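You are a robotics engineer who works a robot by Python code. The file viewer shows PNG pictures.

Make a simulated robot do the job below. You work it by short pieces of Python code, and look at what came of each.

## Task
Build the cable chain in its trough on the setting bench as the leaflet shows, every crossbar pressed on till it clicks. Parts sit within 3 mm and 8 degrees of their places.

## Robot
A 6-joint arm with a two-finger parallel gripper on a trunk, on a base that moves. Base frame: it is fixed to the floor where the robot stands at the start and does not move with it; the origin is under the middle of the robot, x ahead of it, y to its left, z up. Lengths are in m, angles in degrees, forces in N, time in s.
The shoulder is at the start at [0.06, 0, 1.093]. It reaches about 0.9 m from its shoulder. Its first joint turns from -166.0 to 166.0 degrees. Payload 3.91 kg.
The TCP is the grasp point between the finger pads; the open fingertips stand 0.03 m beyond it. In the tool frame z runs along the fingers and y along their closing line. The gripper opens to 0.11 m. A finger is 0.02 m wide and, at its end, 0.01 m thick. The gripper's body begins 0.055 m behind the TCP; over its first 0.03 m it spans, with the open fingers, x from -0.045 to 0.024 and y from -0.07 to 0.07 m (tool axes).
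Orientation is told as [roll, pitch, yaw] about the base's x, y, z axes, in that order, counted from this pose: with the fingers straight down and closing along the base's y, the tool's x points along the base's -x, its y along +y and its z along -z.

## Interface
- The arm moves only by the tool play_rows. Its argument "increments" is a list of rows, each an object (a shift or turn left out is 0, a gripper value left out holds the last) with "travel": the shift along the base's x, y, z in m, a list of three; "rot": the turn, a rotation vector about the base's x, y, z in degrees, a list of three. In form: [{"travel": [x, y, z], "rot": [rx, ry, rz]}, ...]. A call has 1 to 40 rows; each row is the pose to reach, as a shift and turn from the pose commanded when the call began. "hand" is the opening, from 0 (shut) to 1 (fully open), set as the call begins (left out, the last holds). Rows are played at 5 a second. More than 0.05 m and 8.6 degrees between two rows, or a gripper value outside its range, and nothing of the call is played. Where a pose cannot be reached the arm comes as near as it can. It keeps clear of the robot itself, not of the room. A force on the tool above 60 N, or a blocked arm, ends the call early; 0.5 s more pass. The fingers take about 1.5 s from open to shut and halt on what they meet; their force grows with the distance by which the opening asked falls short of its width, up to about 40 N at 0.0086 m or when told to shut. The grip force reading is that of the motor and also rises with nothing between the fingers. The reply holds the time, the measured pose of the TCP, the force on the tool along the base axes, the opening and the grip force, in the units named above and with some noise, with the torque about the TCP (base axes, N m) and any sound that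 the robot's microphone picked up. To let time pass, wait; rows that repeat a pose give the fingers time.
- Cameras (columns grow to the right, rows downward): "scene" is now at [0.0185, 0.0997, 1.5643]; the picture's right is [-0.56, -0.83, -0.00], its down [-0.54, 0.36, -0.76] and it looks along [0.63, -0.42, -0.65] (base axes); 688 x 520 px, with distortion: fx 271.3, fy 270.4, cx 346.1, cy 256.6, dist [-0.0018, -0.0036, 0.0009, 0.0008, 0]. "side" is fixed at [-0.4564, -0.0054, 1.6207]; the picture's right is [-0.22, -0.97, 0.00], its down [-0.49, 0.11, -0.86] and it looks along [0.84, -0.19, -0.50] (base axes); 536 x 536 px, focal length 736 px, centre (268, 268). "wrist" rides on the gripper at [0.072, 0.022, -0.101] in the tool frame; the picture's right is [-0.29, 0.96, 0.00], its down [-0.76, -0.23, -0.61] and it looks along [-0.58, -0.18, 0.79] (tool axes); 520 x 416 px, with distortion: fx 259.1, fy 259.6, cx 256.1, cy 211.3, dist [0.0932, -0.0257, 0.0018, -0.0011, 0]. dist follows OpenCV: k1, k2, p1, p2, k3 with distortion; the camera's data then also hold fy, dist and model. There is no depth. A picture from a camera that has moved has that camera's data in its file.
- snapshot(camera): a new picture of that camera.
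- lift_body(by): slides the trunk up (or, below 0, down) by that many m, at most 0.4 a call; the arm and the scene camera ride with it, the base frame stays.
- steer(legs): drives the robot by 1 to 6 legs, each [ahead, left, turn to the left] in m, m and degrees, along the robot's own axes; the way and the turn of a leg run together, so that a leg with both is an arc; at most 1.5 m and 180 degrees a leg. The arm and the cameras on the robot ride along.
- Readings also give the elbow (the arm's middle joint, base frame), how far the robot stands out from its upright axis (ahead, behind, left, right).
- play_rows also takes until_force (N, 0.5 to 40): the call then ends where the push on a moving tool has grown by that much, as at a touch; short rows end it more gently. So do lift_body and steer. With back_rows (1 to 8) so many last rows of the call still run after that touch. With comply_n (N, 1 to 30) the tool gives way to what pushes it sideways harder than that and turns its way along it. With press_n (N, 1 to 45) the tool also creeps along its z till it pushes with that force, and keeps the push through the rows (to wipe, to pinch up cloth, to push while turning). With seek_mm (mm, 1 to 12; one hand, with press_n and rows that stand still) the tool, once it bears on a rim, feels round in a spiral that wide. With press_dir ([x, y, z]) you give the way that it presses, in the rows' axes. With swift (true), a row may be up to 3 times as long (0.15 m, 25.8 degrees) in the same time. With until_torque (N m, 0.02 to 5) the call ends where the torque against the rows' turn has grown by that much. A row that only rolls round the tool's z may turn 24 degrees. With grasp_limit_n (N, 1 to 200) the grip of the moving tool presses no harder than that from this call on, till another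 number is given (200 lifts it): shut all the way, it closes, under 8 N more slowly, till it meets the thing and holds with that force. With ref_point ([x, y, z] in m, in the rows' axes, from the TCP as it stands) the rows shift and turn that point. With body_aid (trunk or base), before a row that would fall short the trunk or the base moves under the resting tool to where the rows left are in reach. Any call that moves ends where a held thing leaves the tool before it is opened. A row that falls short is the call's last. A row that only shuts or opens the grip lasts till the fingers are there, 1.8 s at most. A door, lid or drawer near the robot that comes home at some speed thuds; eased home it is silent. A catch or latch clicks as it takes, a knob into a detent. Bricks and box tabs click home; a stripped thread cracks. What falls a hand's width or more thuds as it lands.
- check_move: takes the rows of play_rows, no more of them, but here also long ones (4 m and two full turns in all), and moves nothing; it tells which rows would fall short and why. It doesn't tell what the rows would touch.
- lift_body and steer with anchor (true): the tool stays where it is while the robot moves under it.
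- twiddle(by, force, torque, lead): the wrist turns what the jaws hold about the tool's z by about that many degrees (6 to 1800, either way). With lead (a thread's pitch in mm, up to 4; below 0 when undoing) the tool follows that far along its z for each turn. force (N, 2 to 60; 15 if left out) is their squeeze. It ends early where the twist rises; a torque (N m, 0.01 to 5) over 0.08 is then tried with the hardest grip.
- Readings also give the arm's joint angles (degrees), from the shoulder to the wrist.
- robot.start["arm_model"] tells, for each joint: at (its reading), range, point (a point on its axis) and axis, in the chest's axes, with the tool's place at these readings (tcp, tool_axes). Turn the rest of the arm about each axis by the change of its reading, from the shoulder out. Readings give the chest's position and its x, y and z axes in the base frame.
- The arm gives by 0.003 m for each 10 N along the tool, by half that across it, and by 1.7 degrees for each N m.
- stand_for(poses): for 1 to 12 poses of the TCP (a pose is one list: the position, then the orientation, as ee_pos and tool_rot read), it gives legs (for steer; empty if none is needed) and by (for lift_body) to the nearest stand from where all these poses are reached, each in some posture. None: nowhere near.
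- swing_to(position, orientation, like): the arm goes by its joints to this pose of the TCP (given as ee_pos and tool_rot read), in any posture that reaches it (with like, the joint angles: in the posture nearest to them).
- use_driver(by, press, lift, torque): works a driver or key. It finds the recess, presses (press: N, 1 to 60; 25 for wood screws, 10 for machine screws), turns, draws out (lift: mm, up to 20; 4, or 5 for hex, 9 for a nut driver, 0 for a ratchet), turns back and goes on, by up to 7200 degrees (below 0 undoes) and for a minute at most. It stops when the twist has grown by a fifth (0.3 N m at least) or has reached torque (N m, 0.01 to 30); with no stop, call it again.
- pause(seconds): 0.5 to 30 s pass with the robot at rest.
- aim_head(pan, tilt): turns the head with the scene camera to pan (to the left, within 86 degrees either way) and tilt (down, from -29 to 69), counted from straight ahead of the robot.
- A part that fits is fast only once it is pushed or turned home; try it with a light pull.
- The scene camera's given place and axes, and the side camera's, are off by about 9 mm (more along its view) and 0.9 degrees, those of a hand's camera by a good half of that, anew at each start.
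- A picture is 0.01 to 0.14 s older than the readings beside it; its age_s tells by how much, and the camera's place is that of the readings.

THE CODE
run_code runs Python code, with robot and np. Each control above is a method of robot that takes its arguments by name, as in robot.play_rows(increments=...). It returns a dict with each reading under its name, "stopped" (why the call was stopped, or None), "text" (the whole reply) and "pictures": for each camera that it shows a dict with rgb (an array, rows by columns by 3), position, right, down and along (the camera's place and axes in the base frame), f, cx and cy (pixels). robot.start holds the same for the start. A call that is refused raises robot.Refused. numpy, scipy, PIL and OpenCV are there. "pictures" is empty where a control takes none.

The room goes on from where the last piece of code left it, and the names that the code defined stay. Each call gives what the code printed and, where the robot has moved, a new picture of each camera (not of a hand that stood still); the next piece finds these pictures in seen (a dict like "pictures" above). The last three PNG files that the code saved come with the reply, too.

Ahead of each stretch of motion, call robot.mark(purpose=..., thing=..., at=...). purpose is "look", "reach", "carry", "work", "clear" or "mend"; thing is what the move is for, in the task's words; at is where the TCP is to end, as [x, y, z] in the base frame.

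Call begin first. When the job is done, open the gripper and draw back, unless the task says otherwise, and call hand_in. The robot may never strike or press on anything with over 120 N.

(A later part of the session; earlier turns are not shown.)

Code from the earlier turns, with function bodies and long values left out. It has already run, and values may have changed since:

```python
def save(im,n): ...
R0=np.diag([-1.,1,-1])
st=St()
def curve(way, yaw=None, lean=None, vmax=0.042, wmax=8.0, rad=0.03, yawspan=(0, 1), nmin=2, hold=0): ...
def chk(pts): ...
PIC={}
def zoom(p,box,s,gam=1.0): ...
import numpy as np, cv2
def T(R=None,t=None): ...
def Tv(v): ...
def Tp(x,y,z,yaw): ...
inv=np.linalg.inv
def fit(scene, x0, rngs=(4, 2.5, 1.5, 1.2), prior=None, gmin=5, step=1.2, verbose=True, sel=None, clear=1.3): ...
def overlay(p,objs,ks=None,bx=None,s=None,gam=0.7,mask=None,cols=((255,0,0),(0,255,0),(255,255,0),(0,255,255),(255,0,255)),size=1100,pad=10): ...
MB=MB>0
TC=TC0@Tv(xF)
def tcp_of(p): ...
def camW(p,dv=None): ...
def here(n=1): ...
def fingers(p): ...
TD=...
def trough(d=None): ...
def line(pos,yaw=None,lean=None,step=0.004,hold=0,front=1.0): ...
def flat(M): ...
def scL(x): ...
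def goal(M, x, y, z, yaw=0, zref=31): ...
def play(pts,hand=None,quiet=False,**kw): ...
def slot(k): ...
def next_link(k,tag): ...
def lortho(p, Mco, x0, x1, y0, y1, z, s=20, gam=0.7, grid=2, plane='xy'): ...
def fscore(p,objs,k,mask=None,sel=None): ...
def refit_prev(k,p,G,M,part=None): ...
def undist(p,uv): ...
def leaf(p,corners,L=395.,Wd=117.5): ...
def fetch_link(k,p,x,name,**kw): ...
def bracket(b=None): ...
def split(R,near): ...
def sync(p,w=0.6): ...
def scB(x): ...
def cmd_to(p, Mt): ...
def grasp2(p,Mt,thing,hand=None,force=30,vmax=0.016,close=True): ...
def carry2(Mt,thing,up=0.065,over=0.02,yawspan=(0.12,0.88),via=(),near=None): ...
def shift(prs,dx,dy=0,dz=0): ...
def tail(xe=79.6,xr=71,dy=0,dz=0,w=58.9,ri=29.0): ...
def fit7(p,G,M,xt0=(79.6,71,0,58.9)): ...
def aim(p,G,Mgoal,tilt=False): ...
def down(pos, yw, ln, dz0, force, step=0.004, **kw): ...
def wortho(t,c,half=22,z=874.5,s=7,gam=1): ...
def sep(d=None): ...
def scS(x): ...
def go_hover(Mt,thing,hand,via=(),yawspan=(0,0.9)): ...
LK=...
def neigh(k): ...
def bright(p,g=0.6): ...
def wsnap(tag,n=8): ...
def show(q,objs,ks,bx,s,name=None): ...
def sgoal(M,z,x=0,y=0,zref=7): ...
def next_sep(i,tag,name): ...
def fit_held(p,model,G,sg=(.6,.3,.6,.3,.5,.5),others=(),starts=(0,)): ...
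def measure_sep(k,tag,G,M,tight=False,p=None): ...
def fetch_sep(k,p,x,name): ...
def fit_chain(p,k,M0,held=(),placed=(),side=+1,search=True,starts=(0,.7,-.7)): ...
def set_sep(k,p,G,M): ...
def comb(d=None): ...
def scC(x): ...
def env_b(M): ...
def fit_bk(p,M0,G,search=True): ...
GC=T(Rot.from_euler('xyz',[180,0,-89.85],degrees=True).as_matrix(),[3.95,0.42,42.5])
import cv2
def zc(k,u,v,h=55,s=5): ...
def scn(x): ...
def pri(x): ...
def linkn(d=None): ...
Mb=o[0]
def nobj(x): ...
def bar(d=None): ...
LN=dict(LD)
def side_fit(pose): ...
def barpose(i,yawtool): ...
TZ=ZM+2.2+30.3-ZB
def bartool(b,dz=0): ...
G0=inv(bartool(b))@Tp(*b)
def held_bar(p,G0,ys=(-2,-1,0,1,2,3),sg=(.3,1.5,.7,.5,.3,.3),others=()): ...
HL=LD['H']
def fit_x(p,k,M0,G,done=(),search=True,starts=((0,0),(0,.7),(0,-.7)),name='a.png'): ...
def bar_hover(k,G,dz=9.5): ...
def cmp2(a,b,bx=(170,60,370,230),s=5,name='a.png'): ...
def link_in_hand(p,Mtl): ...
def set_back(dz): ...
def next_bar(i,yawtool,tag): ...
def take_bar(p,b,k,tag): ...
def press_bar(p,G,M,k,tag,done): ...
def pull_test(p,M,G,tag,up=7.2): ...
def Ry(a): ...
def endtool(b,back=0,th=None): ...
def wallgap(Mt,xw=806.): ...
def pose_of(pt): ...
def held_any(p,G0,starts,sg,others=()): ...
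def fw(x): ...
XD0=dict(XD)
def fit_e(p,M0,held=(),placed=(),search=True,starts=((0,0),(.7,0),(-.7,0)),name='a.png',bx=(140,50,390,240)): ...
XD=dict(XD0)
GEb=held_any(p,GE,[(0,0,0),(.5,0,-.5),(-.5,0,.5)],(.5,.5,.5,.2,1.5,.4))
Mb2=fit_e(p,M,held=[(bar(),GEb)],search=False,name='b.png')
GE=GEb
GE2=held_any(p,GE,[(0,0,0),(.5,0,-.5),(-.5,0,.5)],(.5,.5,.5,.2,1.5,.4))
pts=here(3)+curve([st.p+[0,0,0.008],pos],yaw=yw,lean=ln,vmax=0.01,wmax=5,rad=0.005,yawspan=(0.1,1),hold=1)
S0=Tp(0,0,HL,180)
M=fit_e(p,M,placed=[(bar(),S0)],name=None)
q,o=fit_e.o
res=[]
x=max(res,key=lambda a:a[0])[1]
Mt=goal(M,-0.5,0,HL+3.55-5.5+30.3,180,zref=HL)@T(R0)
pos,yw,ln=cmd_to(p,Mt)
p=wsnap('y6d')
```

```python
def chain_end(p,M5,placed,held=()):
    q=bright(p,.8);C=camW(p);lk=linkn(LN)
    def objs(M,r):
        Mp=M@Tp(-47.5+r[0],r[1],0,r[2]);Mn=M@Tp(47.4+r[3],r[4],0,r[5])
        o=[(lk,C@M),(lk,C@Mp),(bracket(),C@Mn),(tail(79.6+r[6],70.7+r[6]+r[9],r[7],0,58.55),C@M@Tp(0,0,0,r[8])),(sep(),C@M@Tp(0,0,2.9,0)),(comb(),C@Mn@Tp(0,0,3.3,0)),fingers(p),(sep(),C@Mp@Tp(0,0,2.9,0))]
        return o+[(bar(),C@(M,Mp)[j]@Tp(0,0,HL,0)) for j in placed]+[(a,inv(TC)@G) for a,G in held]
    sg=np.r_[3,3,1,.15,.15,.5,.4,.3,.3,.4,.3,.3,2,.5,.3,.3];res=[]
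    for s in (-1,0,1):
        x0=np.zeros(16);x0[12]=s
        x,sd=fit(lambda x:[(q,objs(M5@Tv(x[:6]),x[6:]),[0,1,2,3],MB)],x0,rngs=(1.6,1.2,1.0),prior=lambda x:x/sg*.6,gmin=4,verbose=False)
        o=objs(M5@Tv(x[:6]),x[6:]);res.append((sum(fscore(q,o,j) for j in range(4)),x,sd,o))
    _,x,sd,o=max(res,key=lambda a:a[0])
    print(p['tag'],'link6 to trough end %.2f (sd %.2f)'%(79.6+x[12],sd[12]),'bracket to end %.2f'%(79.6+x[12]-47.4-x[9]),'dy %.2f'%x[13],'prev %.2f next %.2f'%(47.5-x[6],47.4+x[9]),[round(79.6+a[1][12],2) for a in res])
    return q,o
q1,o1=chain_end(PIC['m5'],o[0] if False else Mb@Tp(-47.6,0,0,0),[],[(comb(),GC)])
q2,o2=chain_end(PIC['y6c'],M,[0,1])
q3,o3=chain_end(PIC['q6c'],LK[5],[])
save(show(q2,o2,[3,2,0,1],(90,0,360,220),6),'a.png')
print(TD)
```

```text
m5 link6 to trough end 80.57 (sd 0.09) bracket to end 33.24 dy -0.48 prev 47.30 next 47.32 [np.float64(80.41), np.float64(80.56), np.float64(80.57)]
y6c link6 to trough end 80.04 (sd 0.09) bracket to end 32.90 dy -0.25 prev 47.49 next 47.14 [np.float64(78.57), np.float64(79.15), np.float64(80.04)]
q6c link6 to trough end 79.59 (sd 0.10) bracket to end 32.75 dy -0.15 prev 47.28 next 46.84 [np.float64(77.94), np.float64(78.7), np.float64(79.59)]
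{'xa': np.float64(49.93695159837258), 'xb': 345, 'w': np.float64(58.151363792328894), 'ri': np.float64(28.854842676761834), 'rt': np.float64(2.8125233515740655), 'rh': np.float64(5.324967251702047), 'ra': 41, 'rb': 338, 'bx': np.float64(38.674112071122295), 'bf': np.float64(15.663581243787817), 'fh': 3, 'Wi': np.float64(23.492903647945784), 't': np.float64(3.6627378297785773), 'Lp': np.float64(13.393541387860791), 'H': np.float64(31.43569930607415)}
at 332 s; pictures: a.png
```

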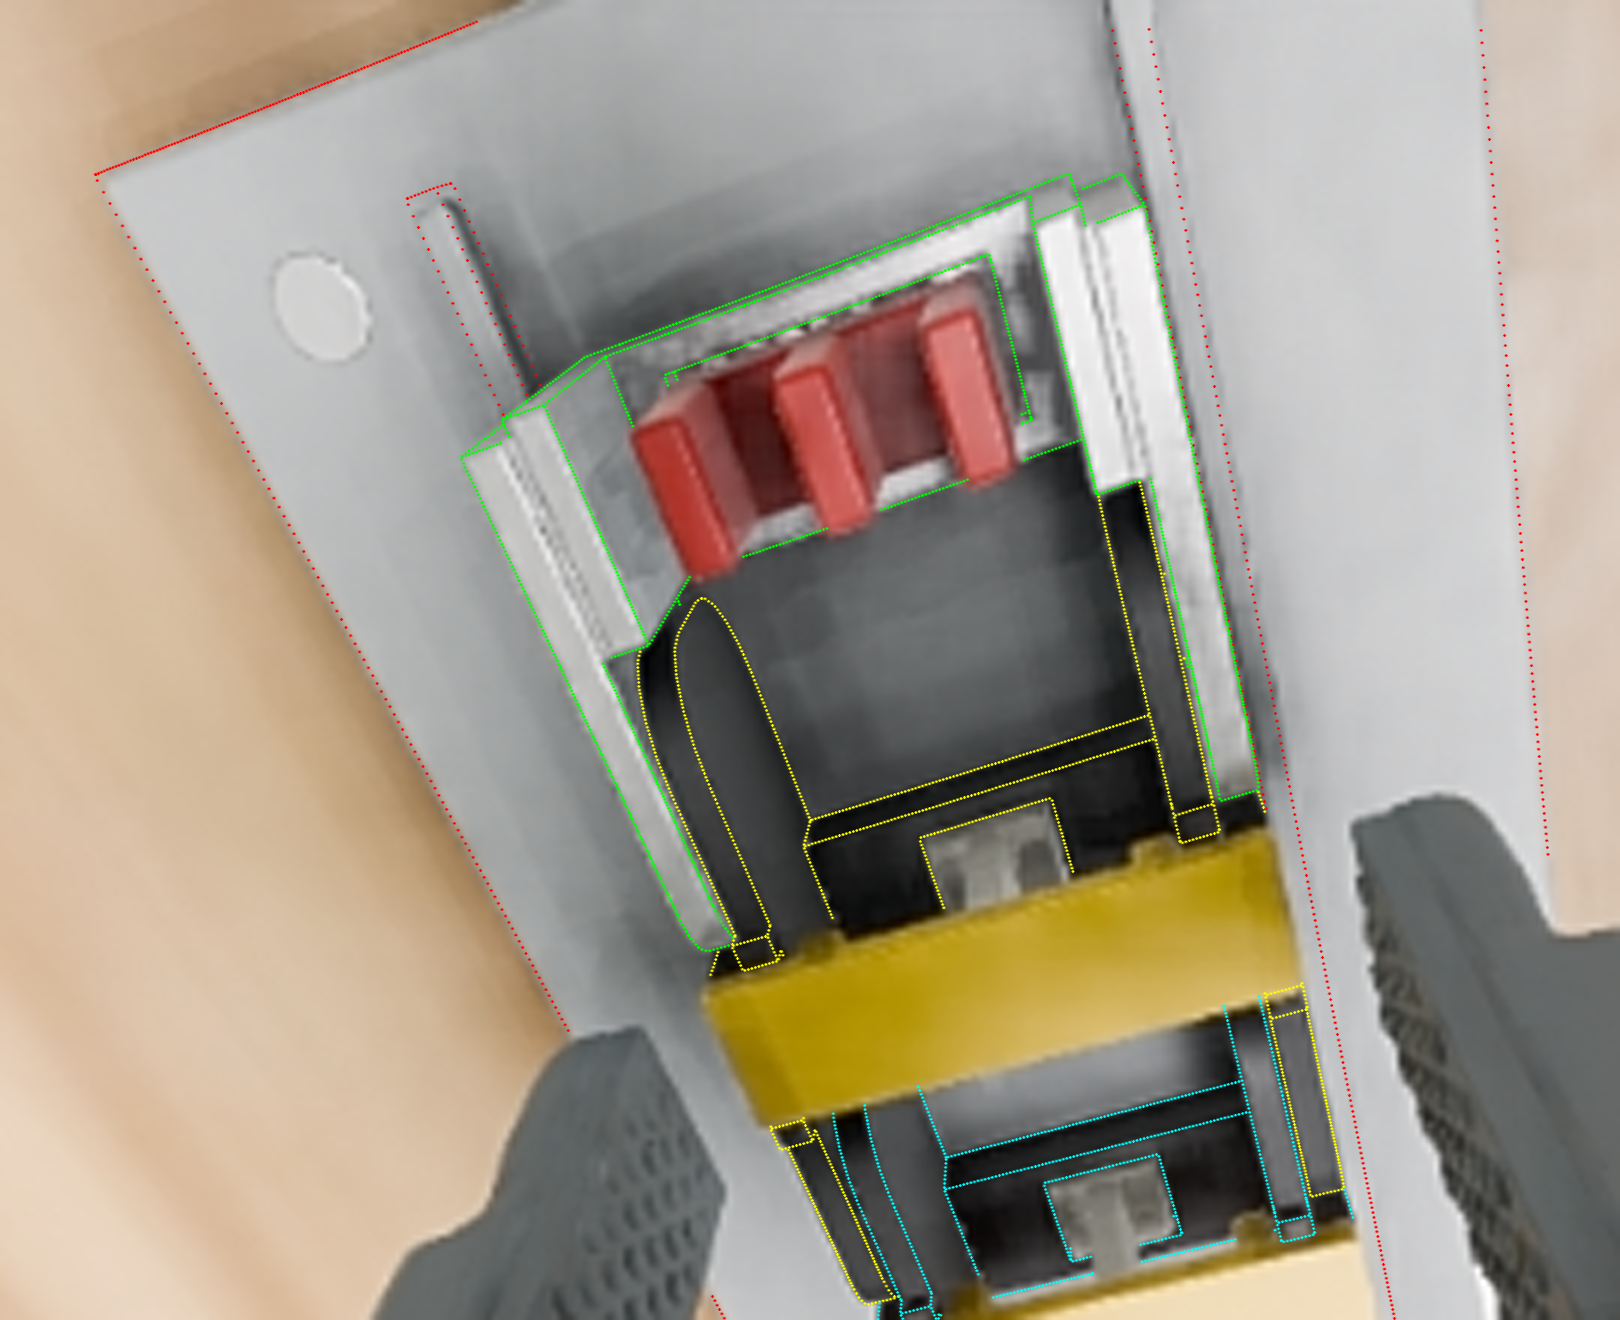

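```python
p=PIC['y6c']
Mt=goal(M,-0.5,0,HL+TZ+16,90,zref=HL)@T(R0)
pos,yw,ln=cmd_to(p,Mt);print(pos,yw,ln)
pts=curve([st.p+[0,0,0.02],pos],yaw=yw,lean=ln,vmax=0.01,wmax=8.4,rad=0.002,yawspan=(0.22,1),hold=1)
# rise first, so that the tips are clear before the turn
z0=st.p[2];n=len(pts)
pts=[(np.r_[a[0][:2],z0+(pos[2]-z0)*min(1,(i+1)/3.)],a[1],a[2]) for i,a in enumerate(pts)]
print([(round(float(a[0][2]),4),round(float(a[1]))) for a in pts]);assert chk(pts)
robot.mark(purpose="reach",thing="yellow crossbar",at=pos.round(4).tolist())
r=play(pts)
p=wsnap('y6e')
Gs=inv(tcp_of(p))@M@Tp(0,0,HL,0)
M,e=fit_x(p,5,M,Gs,done=range(5),name=None)
Gs=held_any(p,inv(tcp_of(p))@M@Tp(0,0,HL,0),[(0,0,0),(0,.8,0),(0,-.8,0)],(.8,.8,.4,.3,.3,1.))
q,o=fit_x.o;o[3]=(bar(),inv(TC)@Gs);show(q,o,[3,0,1,2],(140,40,400,250),6,'a.png')
```

```text
[ 0.54300708 -0.05208412  0.94606595] 3.7379699317721844 [0. 0. 0.]
[(0.9364, 94), (0.9412, 94), (0.9461, 94), (0.9461, 94), (0.9461, 91), (0.9461, 84), (0.9461, 76), (0.9461, 68), (0.9461, 60), (0.9461, 52), (0.9461, 44), (0.9461, 36), (0.9461, 28), (0.9461, 20), (0.9461, 12), (0.9461, 6), (0.9461, 4), (0.9461, 4)]
time_s: 336.1 | ee_pos: [0.5434, -0.0521, 0.9481] | tool_rot: [-0.4, 0.3, 3.7] | force: [0.9, -0.6, 0.1] | moment: [0.03, 0.0, 0.02] | finger_gap: 0.029 | grip_force: 0.2 | joint angles: [-28.7, 47.0, 0.0, 76.1, -0.2, 57.3, 25.0] | joints allow a turn about the tool's z of: [140.0, -190.0]
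 link [542.18 -52.21 872.63   0.05   0.11 -86.29] rel [-0.14  0.11 -0.07 -0.2   0.06 -0.12] sd [0.1  0.1  0.19] starts [(2.44, [-0.0, -0.0, 0.0]), (2.44, [-0.1, -0.0, 0.1]), (2.08, [-0.2, -0.3, 0.9])]
 bar in seat [ 1.25  0.87  0.96 -0.18  0.05  0.08]
   0.611 [ 0.27  0.33  0.14 -0.03 -0.   -0.55] [0.07 0.11 0.27 0.24 0.29 0.12]
   0.611 [ 0.27  0.33  0.14 -0.03 -0.   -0.55] [0.07 0.11 0.27 0.24 0.29 0.12]
   0.582 [ 0.29 -0.54  0.    0.15 -0.01 -0.52] [0.07 0.12 0.28 0.24 0.3  0.12]
at 336 s; pictures: scene, wrist, side, a.png
```

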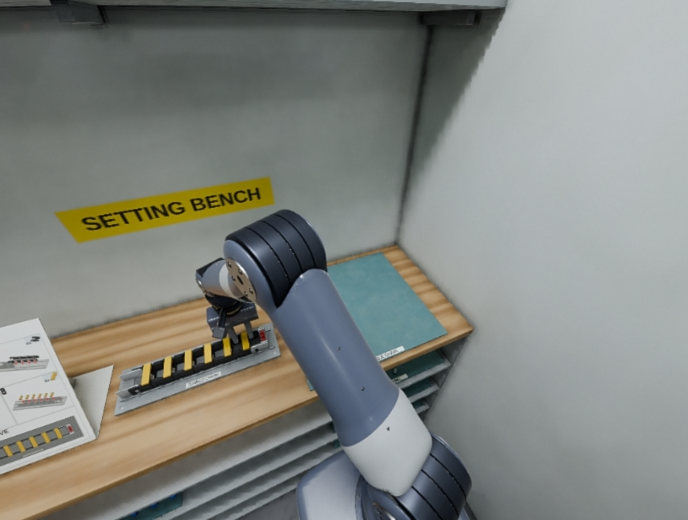

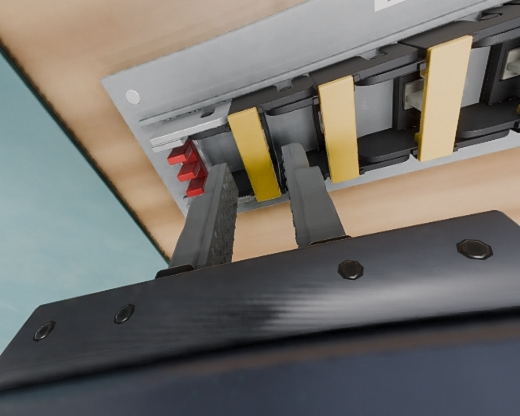

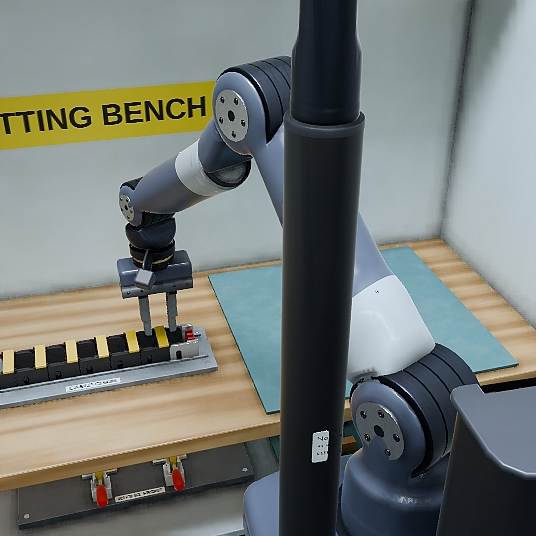

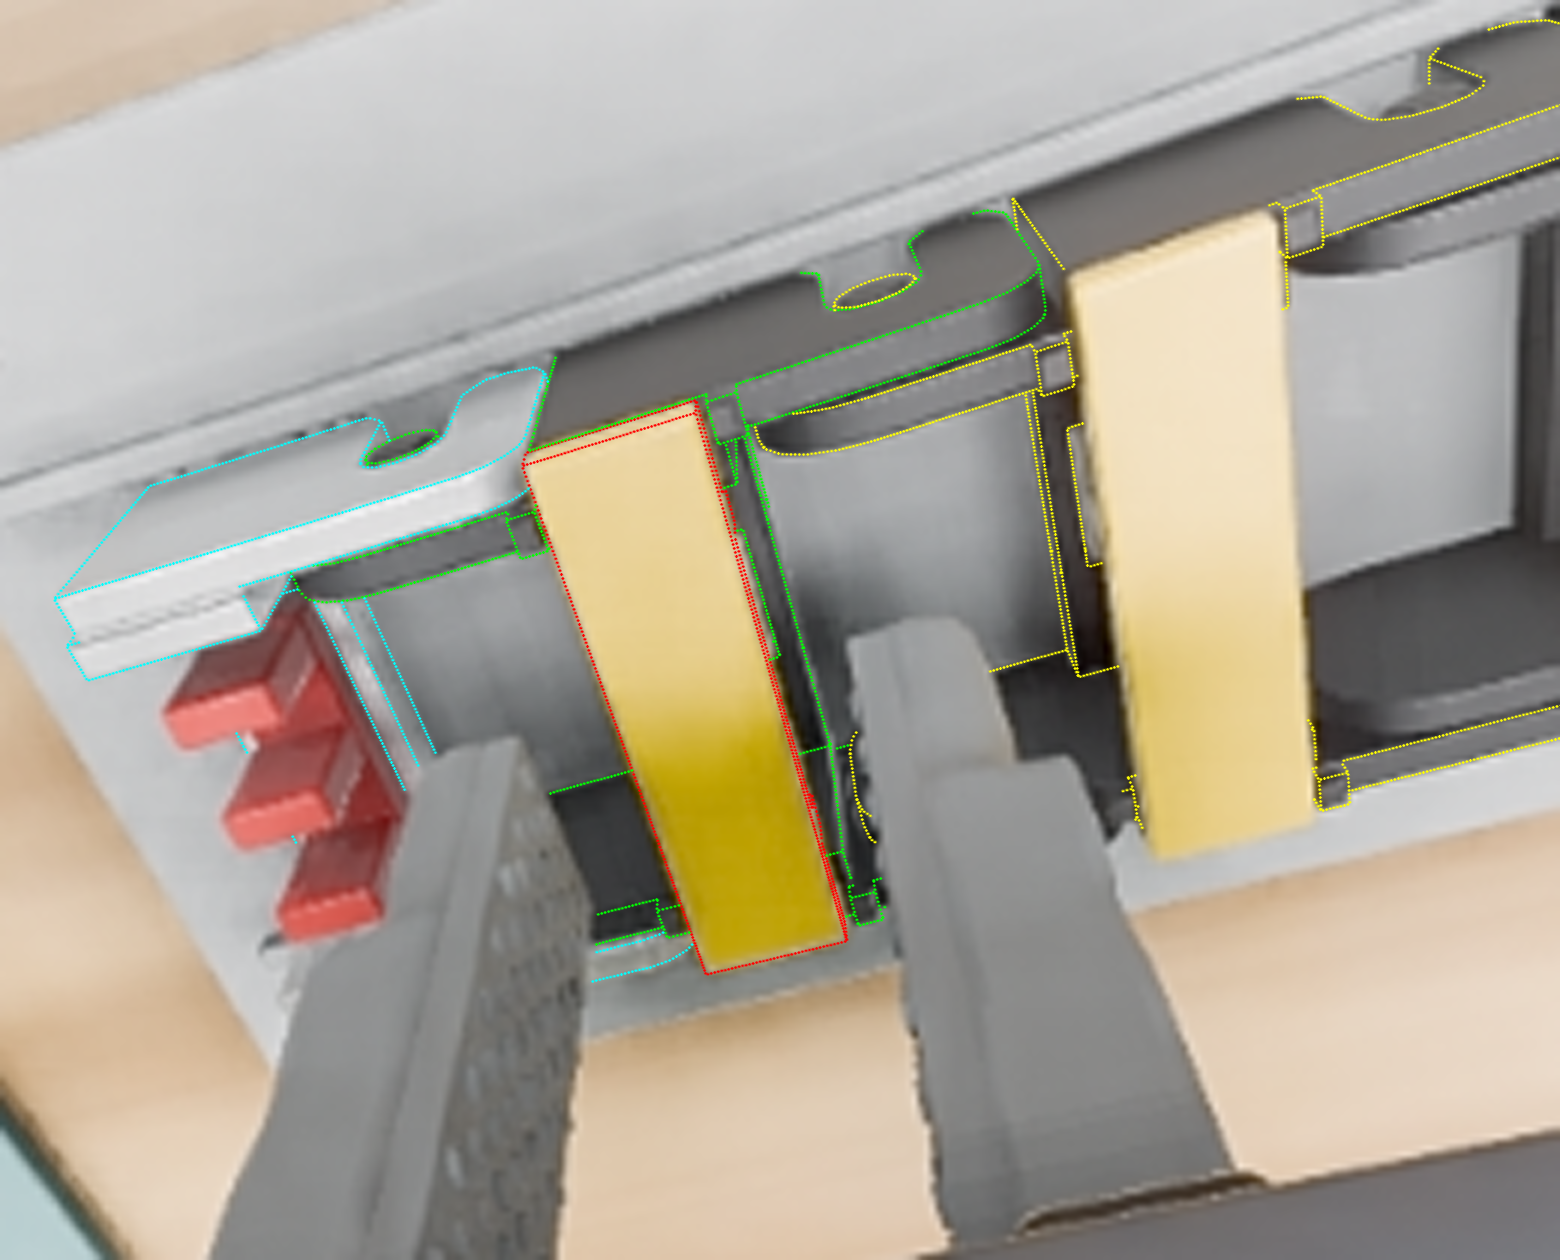

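```python
Mbar=tcp_of(p)@Gs;Sb=inv(M)@Mbar
Mt=flat(Mbar)@Tp(-0.3,0,TZ+0.3,90)@T(R0)
r=grasp2(p,Mt,'yellow crossbar',force=25,vmax=0.008)
p=wsnap('y7b');G7=held_bar(p,G0,ys=(-2,-1,0,1,2),sg=(.3,1.5,1,.5,.3,.3))
M7,e=fit_x(p,5,M,G7,done=range(5))
ok=pull_test(p,M7,G7,'7',up=2.6);print(ok)
```

```text
time_s: 337.1 | ee_pos: [0.543, -0.0526, 0.9307] | tool_rot: [-0.1, 0.2, 3.3] | force: [-0.4, 0.9, -0.4] | moment: [-0.03, 0.01, 0.05] | finger_gap: 0.029 | grip_force: 0.1 | joint angles: [-28.5, 48.5, 0.0, 76.9, 0.2, 54.7, 25.0] | joints allow a turn about the tool's z of: [140.0, -190.0]
time_s: 338.3 | ee_pos: [0.5435, -0.0529, 0.931] | tool_rot: [-0.2, 0.4, 3.3] | force: [-0.7, 0.6, 0.6] | mean force: [-0.21, -0.01, -0.13] | moment: [0.02, -0.02, -0.03] | finger_gap: 0.0151 | grip_force: 23.6 | joint angles: [-28.5, 48.6, 0.0, 76.6, 0.1, 55.2, 25.1] | joints allow a turn about the tool's z of: [140.0, -190.0]
   0.692 [ 0.07  0.87 -0.61 -0.07 -0.08 -0.29] [0.12 0.21 0.5 ]
   0.619 [-0.08 -0.25  0.04  0.59 -0.08 -0.18] [0.11 0.22 0.45]
   0.619 [-0.08 -0.25  0.04  0.59 -0.08 -0.18] [0.11 0.22 0.45]
   0.598 [-0.06  1.82 -0.01  0.08 -0.04 -0.25] [0.1  0.21 0.44]
 link [542.8  -52.63 872.85  -0.06  -0.01 -86.37] rel [-0.5  -0.37  0.15  0.06 -0.56 -0.09] sd [0.08 0.08 0.12] starts [(2.51, [0.1, 0.6, -0.8]), (2.18, [0.1, 0.7, -0.8]), (2.15, [-0.0, 0.3, -0.6])]
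 bar in seat [ 0.24  0.53 -0.36 -0.48 -0.29 -0.61]
time_s: 339.1 | ee_pos: [0.5439, -0.0529, 0.9337] | tool_rot: [-0.2, 0.4, 3.3] | force: [-1.1, 0.4, -2.5] | moment: [0.03, 0.0, 0.02] | finger_gap: 0.0151 | grip_force: 23.0 | joint angles: [-28.5, 48.4, 0.0, 76.6, 0.1, 55.4, 25.1] | joints allow a turn about the tool's z of: [140.0, -190.0]
 rose 2.7 link score by drop [0.56 0.35 0.28 0.23]
True
at 339 s; pictures: scene, wrist, side, a.png, b.png
```

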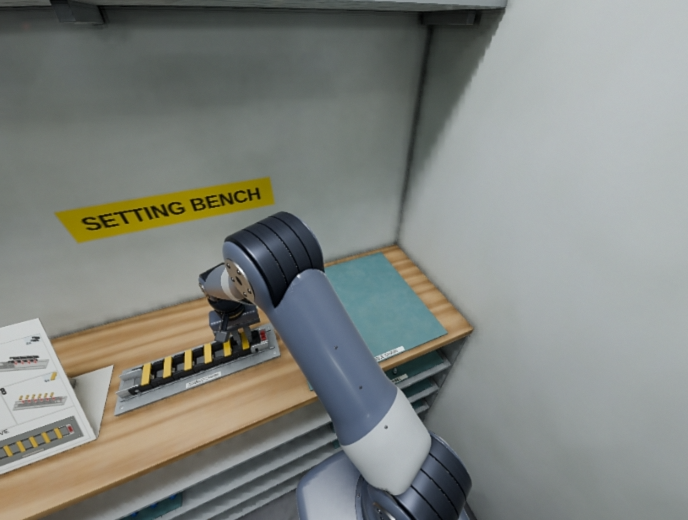

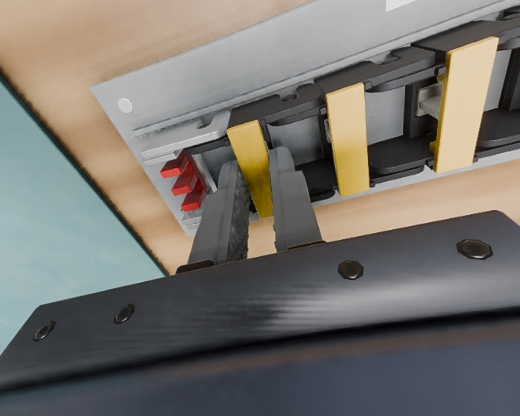

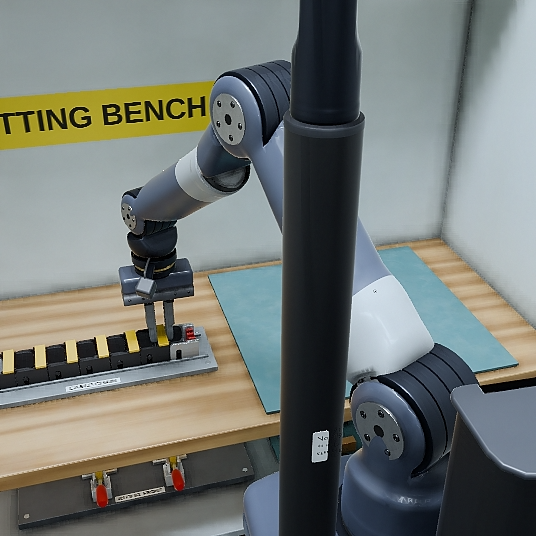

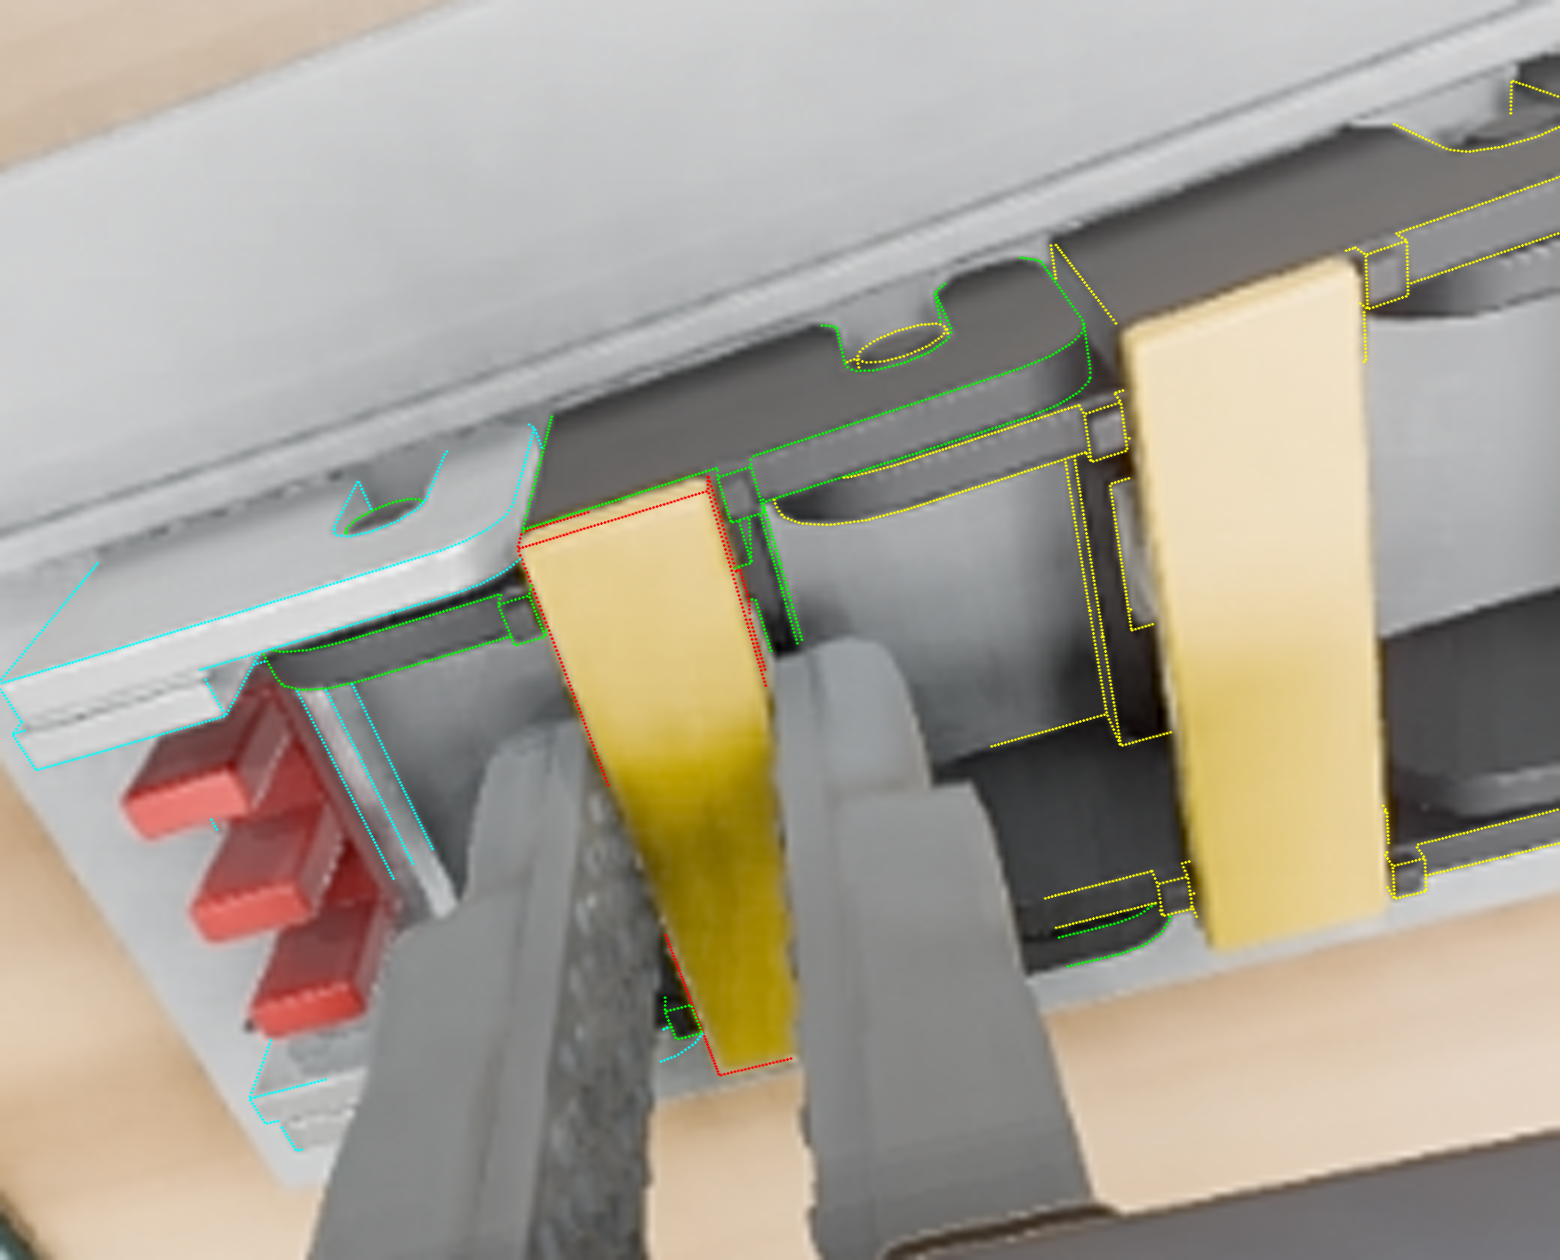

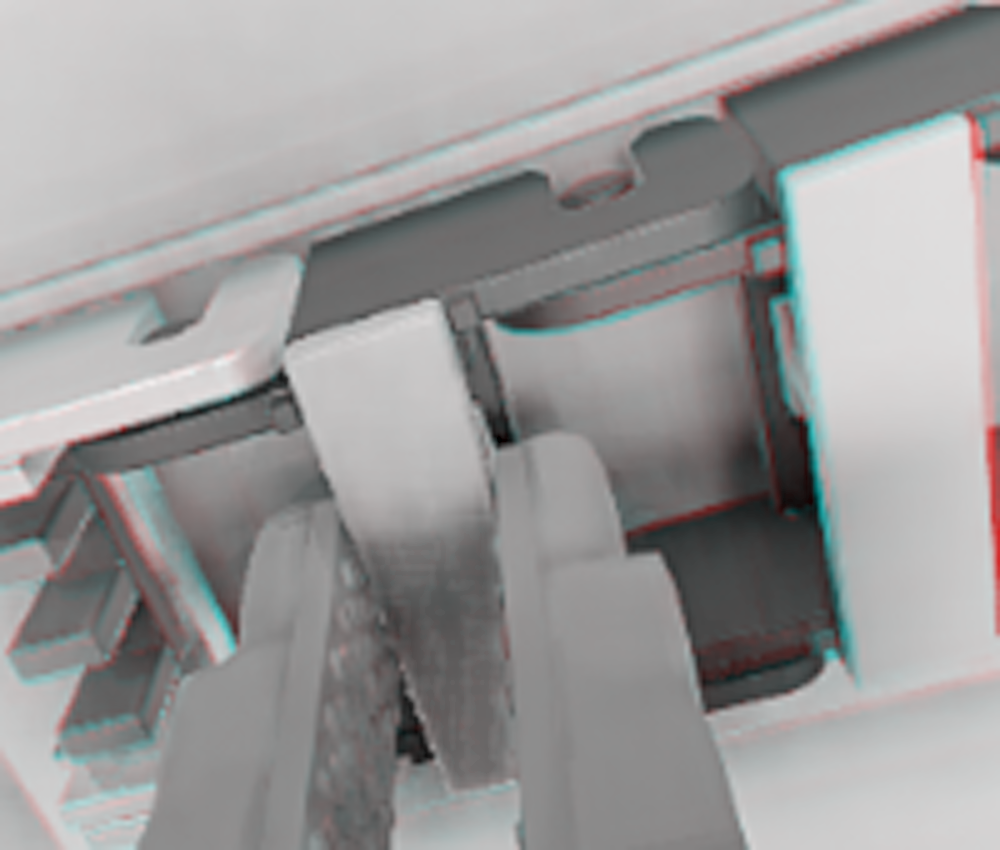

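```python
t=st.p+[-0.0003,0.0005,-0.0031];robot.mark(purpose="work",thing="yellow crossbar",at=t.round(4).tolist())
r=play(line(t,step=0.002))
t=np.array([0.515,0.02,1.075])
pts=here(2)+curve([st.p+[0,0,0.06],t],yaw=3.5,rad=0.035,hold=2)
assert chk(pts)
robot.mark(purpose="clear",thing="cable chain",at=t.tolist())
r=play(pts,hand=0.33)
p=wsnap('fin',n=16);save(zoom(p,(60,0,520,220),4,.75),'a.png')
```

```text
time_s: 339.7 | ee_pos: [0.5411, -0.0515, 0.9313] | tool_rot: [-0.2, 0.4, 3.3] | force: [-0.5, 0.4, 0.4] | moment: [-0.03, -0.03, 0.0] | finger_gap: 0.0151 | grip_force: 23.1 | joint angles: [-28.6, 48.6, 0.0, 76.7, 0.0, 55.1, 25.2] | joints allow a turn about the tool's z of: [140.0, -190.0]
time_s: 342.3 | ee_pos: [0.5142, 0.0197, 1.0764] | tool_rot: [-0.3, 0.2, 3.7] | force: [0.2, -0.3, 0.5] | mean force: [-0.2, 0.31, 0.13] | moment: [0.01, -0.02, -0.01] | finger_gap: 0.0362 | grip_force: 0.0 | joint angles: [-37.1, 39.2, 0.0, 64.9, 0.0, 76.1, 33.3] | joints allow a turn about the tool's z of: [140.0, -200.0]
at 342 s; pictures: scene, wrist, side, a.png
```

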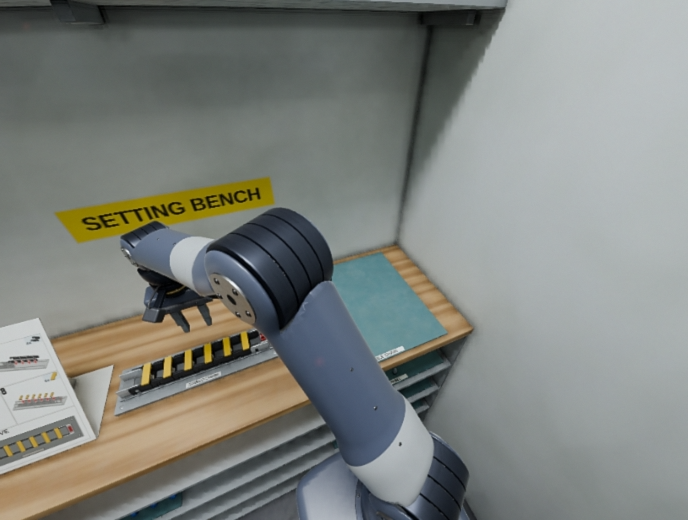

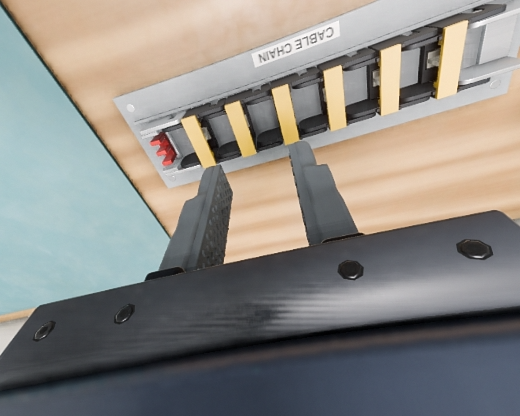

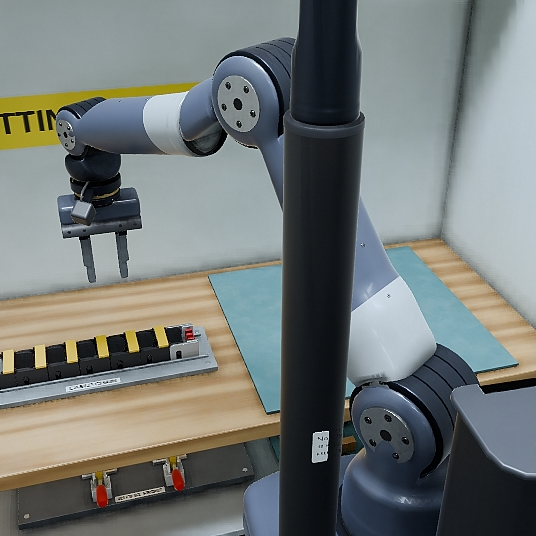

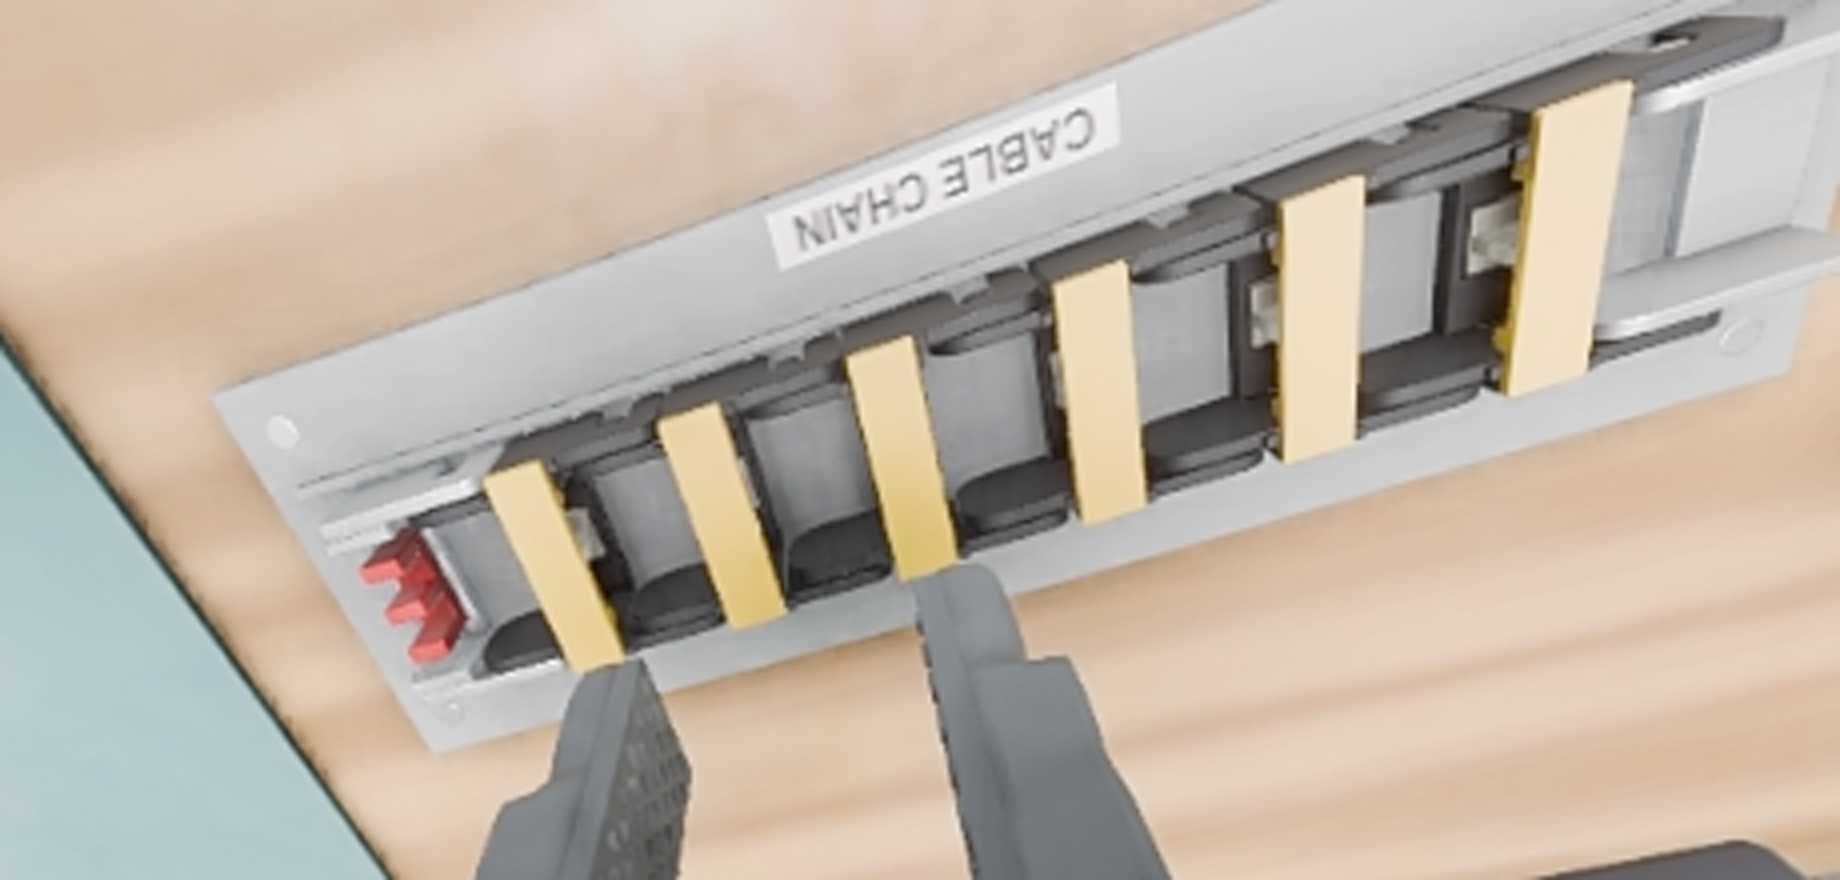

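```python
q=bright(p,.75);C=camW(p);lk=linkn(LN);XD=dict(XD0)
A0=flat(LK[0])@Tp(-24.85,0,0,0)
d=(LK[5]-LK[0])[:2,3];A0=Tp(A0[0,3],A0[1,3]+0.8,873,np.degrees(np.arctan2(d[1],d[0])))
nomX=24.8+47.44*np.arange(7)
def scene_all(x):
    A=A0@Tv(x[:6]);E=x[6:34].reshape(7,4);td=dict(TD);td['xb']=342.8+x[34];td['rb']=334+x[34]
    Ms=[A@Tp(nomX[k]+E[k,0],E[k,1],E[k,2],E[k,3]) for k in range(7)]
    o=[(trough(td),C@A)]+[(lk+shift(bar(),0,0,HL),C@Ms[k]) for k in range(6)]+[(bracket(),C@Ms[6]),(comb(),C@Ms[6]@Tp(x[35],x[36],3.3+x[37],x[38]))]
    return o+[(sep(),C@Ms[k]@Tp(0,0,2.9,0)) for k in range(6)]+[fingers(p)]
sg=np.r_[3,3,1.5,.3,.3,.5,np.tile([2,.6,.5,.6],7),3,.7,.7,1,2]
x0=np.zeros(39);x0[6:34:4]=[.5,.8,.9,1.3,1.3,1.3,1.1]
x,sd=fit(lambda x:[(q,scene_all(x),list(range(9)),MB)],x0,rngs=(1.8,1.3,1.0),prior=lambda x:(x-x0)/sg*.6,gmin=4,step=1.5)
print('trough',x[:6].round(2),'end',x[34].round(2));print('dX dY dZ yaw\n',x[6:34].reshape(7,4).round(2));print('comb',x[35:].round(2))
qq=dict(q);qq['rgb']=np.clip(q['rgb'],0,255).astype(np.uint8);o=scene_all(x)
save(overlay(qq,o,ks=list(range(15)),mask=MB,bx=(105,40,330,200),s=7,gam=1,cols=[(0,0,255)]+[(255,0,0),(0,200,0)]*3+[(255,0,255),(0,255,255)]+[(0,128,255)]*6),'a.png')
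save(overlay(qq,o,ks=list(range(15)),mask=MB,bx=(300,0,520,140),s=7,gam=1,cols=[(0,0,255)]+[(255,0,0),(0,200,0)]*3+[(255,0,255),(0,255,255)]+[(0,128,255)]*6),'b.png')
s=np.mean([robot.snapshot(camera='side')['pictures']['side']['rgb'].astype(float) for i in range(8)],0).astype(np.uint8)
save(cv2.resize(s[310:410,0:230],None,fx=7,fy=7,interpolation=cv2.INTER_CUBIC),'c.png')
```

```text
fit: v0k0 n624 0.31 v0k1 n347 0.30 v0k2 n277 0.36 v0k3 n175 0.38 v0k4 n129 0.34 v0k5 n148 0.32 v0k6 n152 0.34 v0k7 n117 0.27 v0k8 n99 0.34
trough [ 1.1  -1.76  1.5   0.3  -0.06  0.26] end 0.85
dX dY dZ yaw
 [[ 0.74  0.15 -0.7   0.  ]
 [ 1.49 -0.03 -0.44  0.1 ]
 [ 0.62  0.01 -0.12  0.1 ]
 [ 0.91  0.3  -0.07  0.14]
 [ 1.14  0.6  -0.    0.05]
 [ 0.29  0.58  0.04  0.03]
 [-0.84  0.4  -0.23  0.06]]
comb [ 1.43  0.01  1.18 -1.06]
at 342 s; pictures: a.png, b.png, c.png
```

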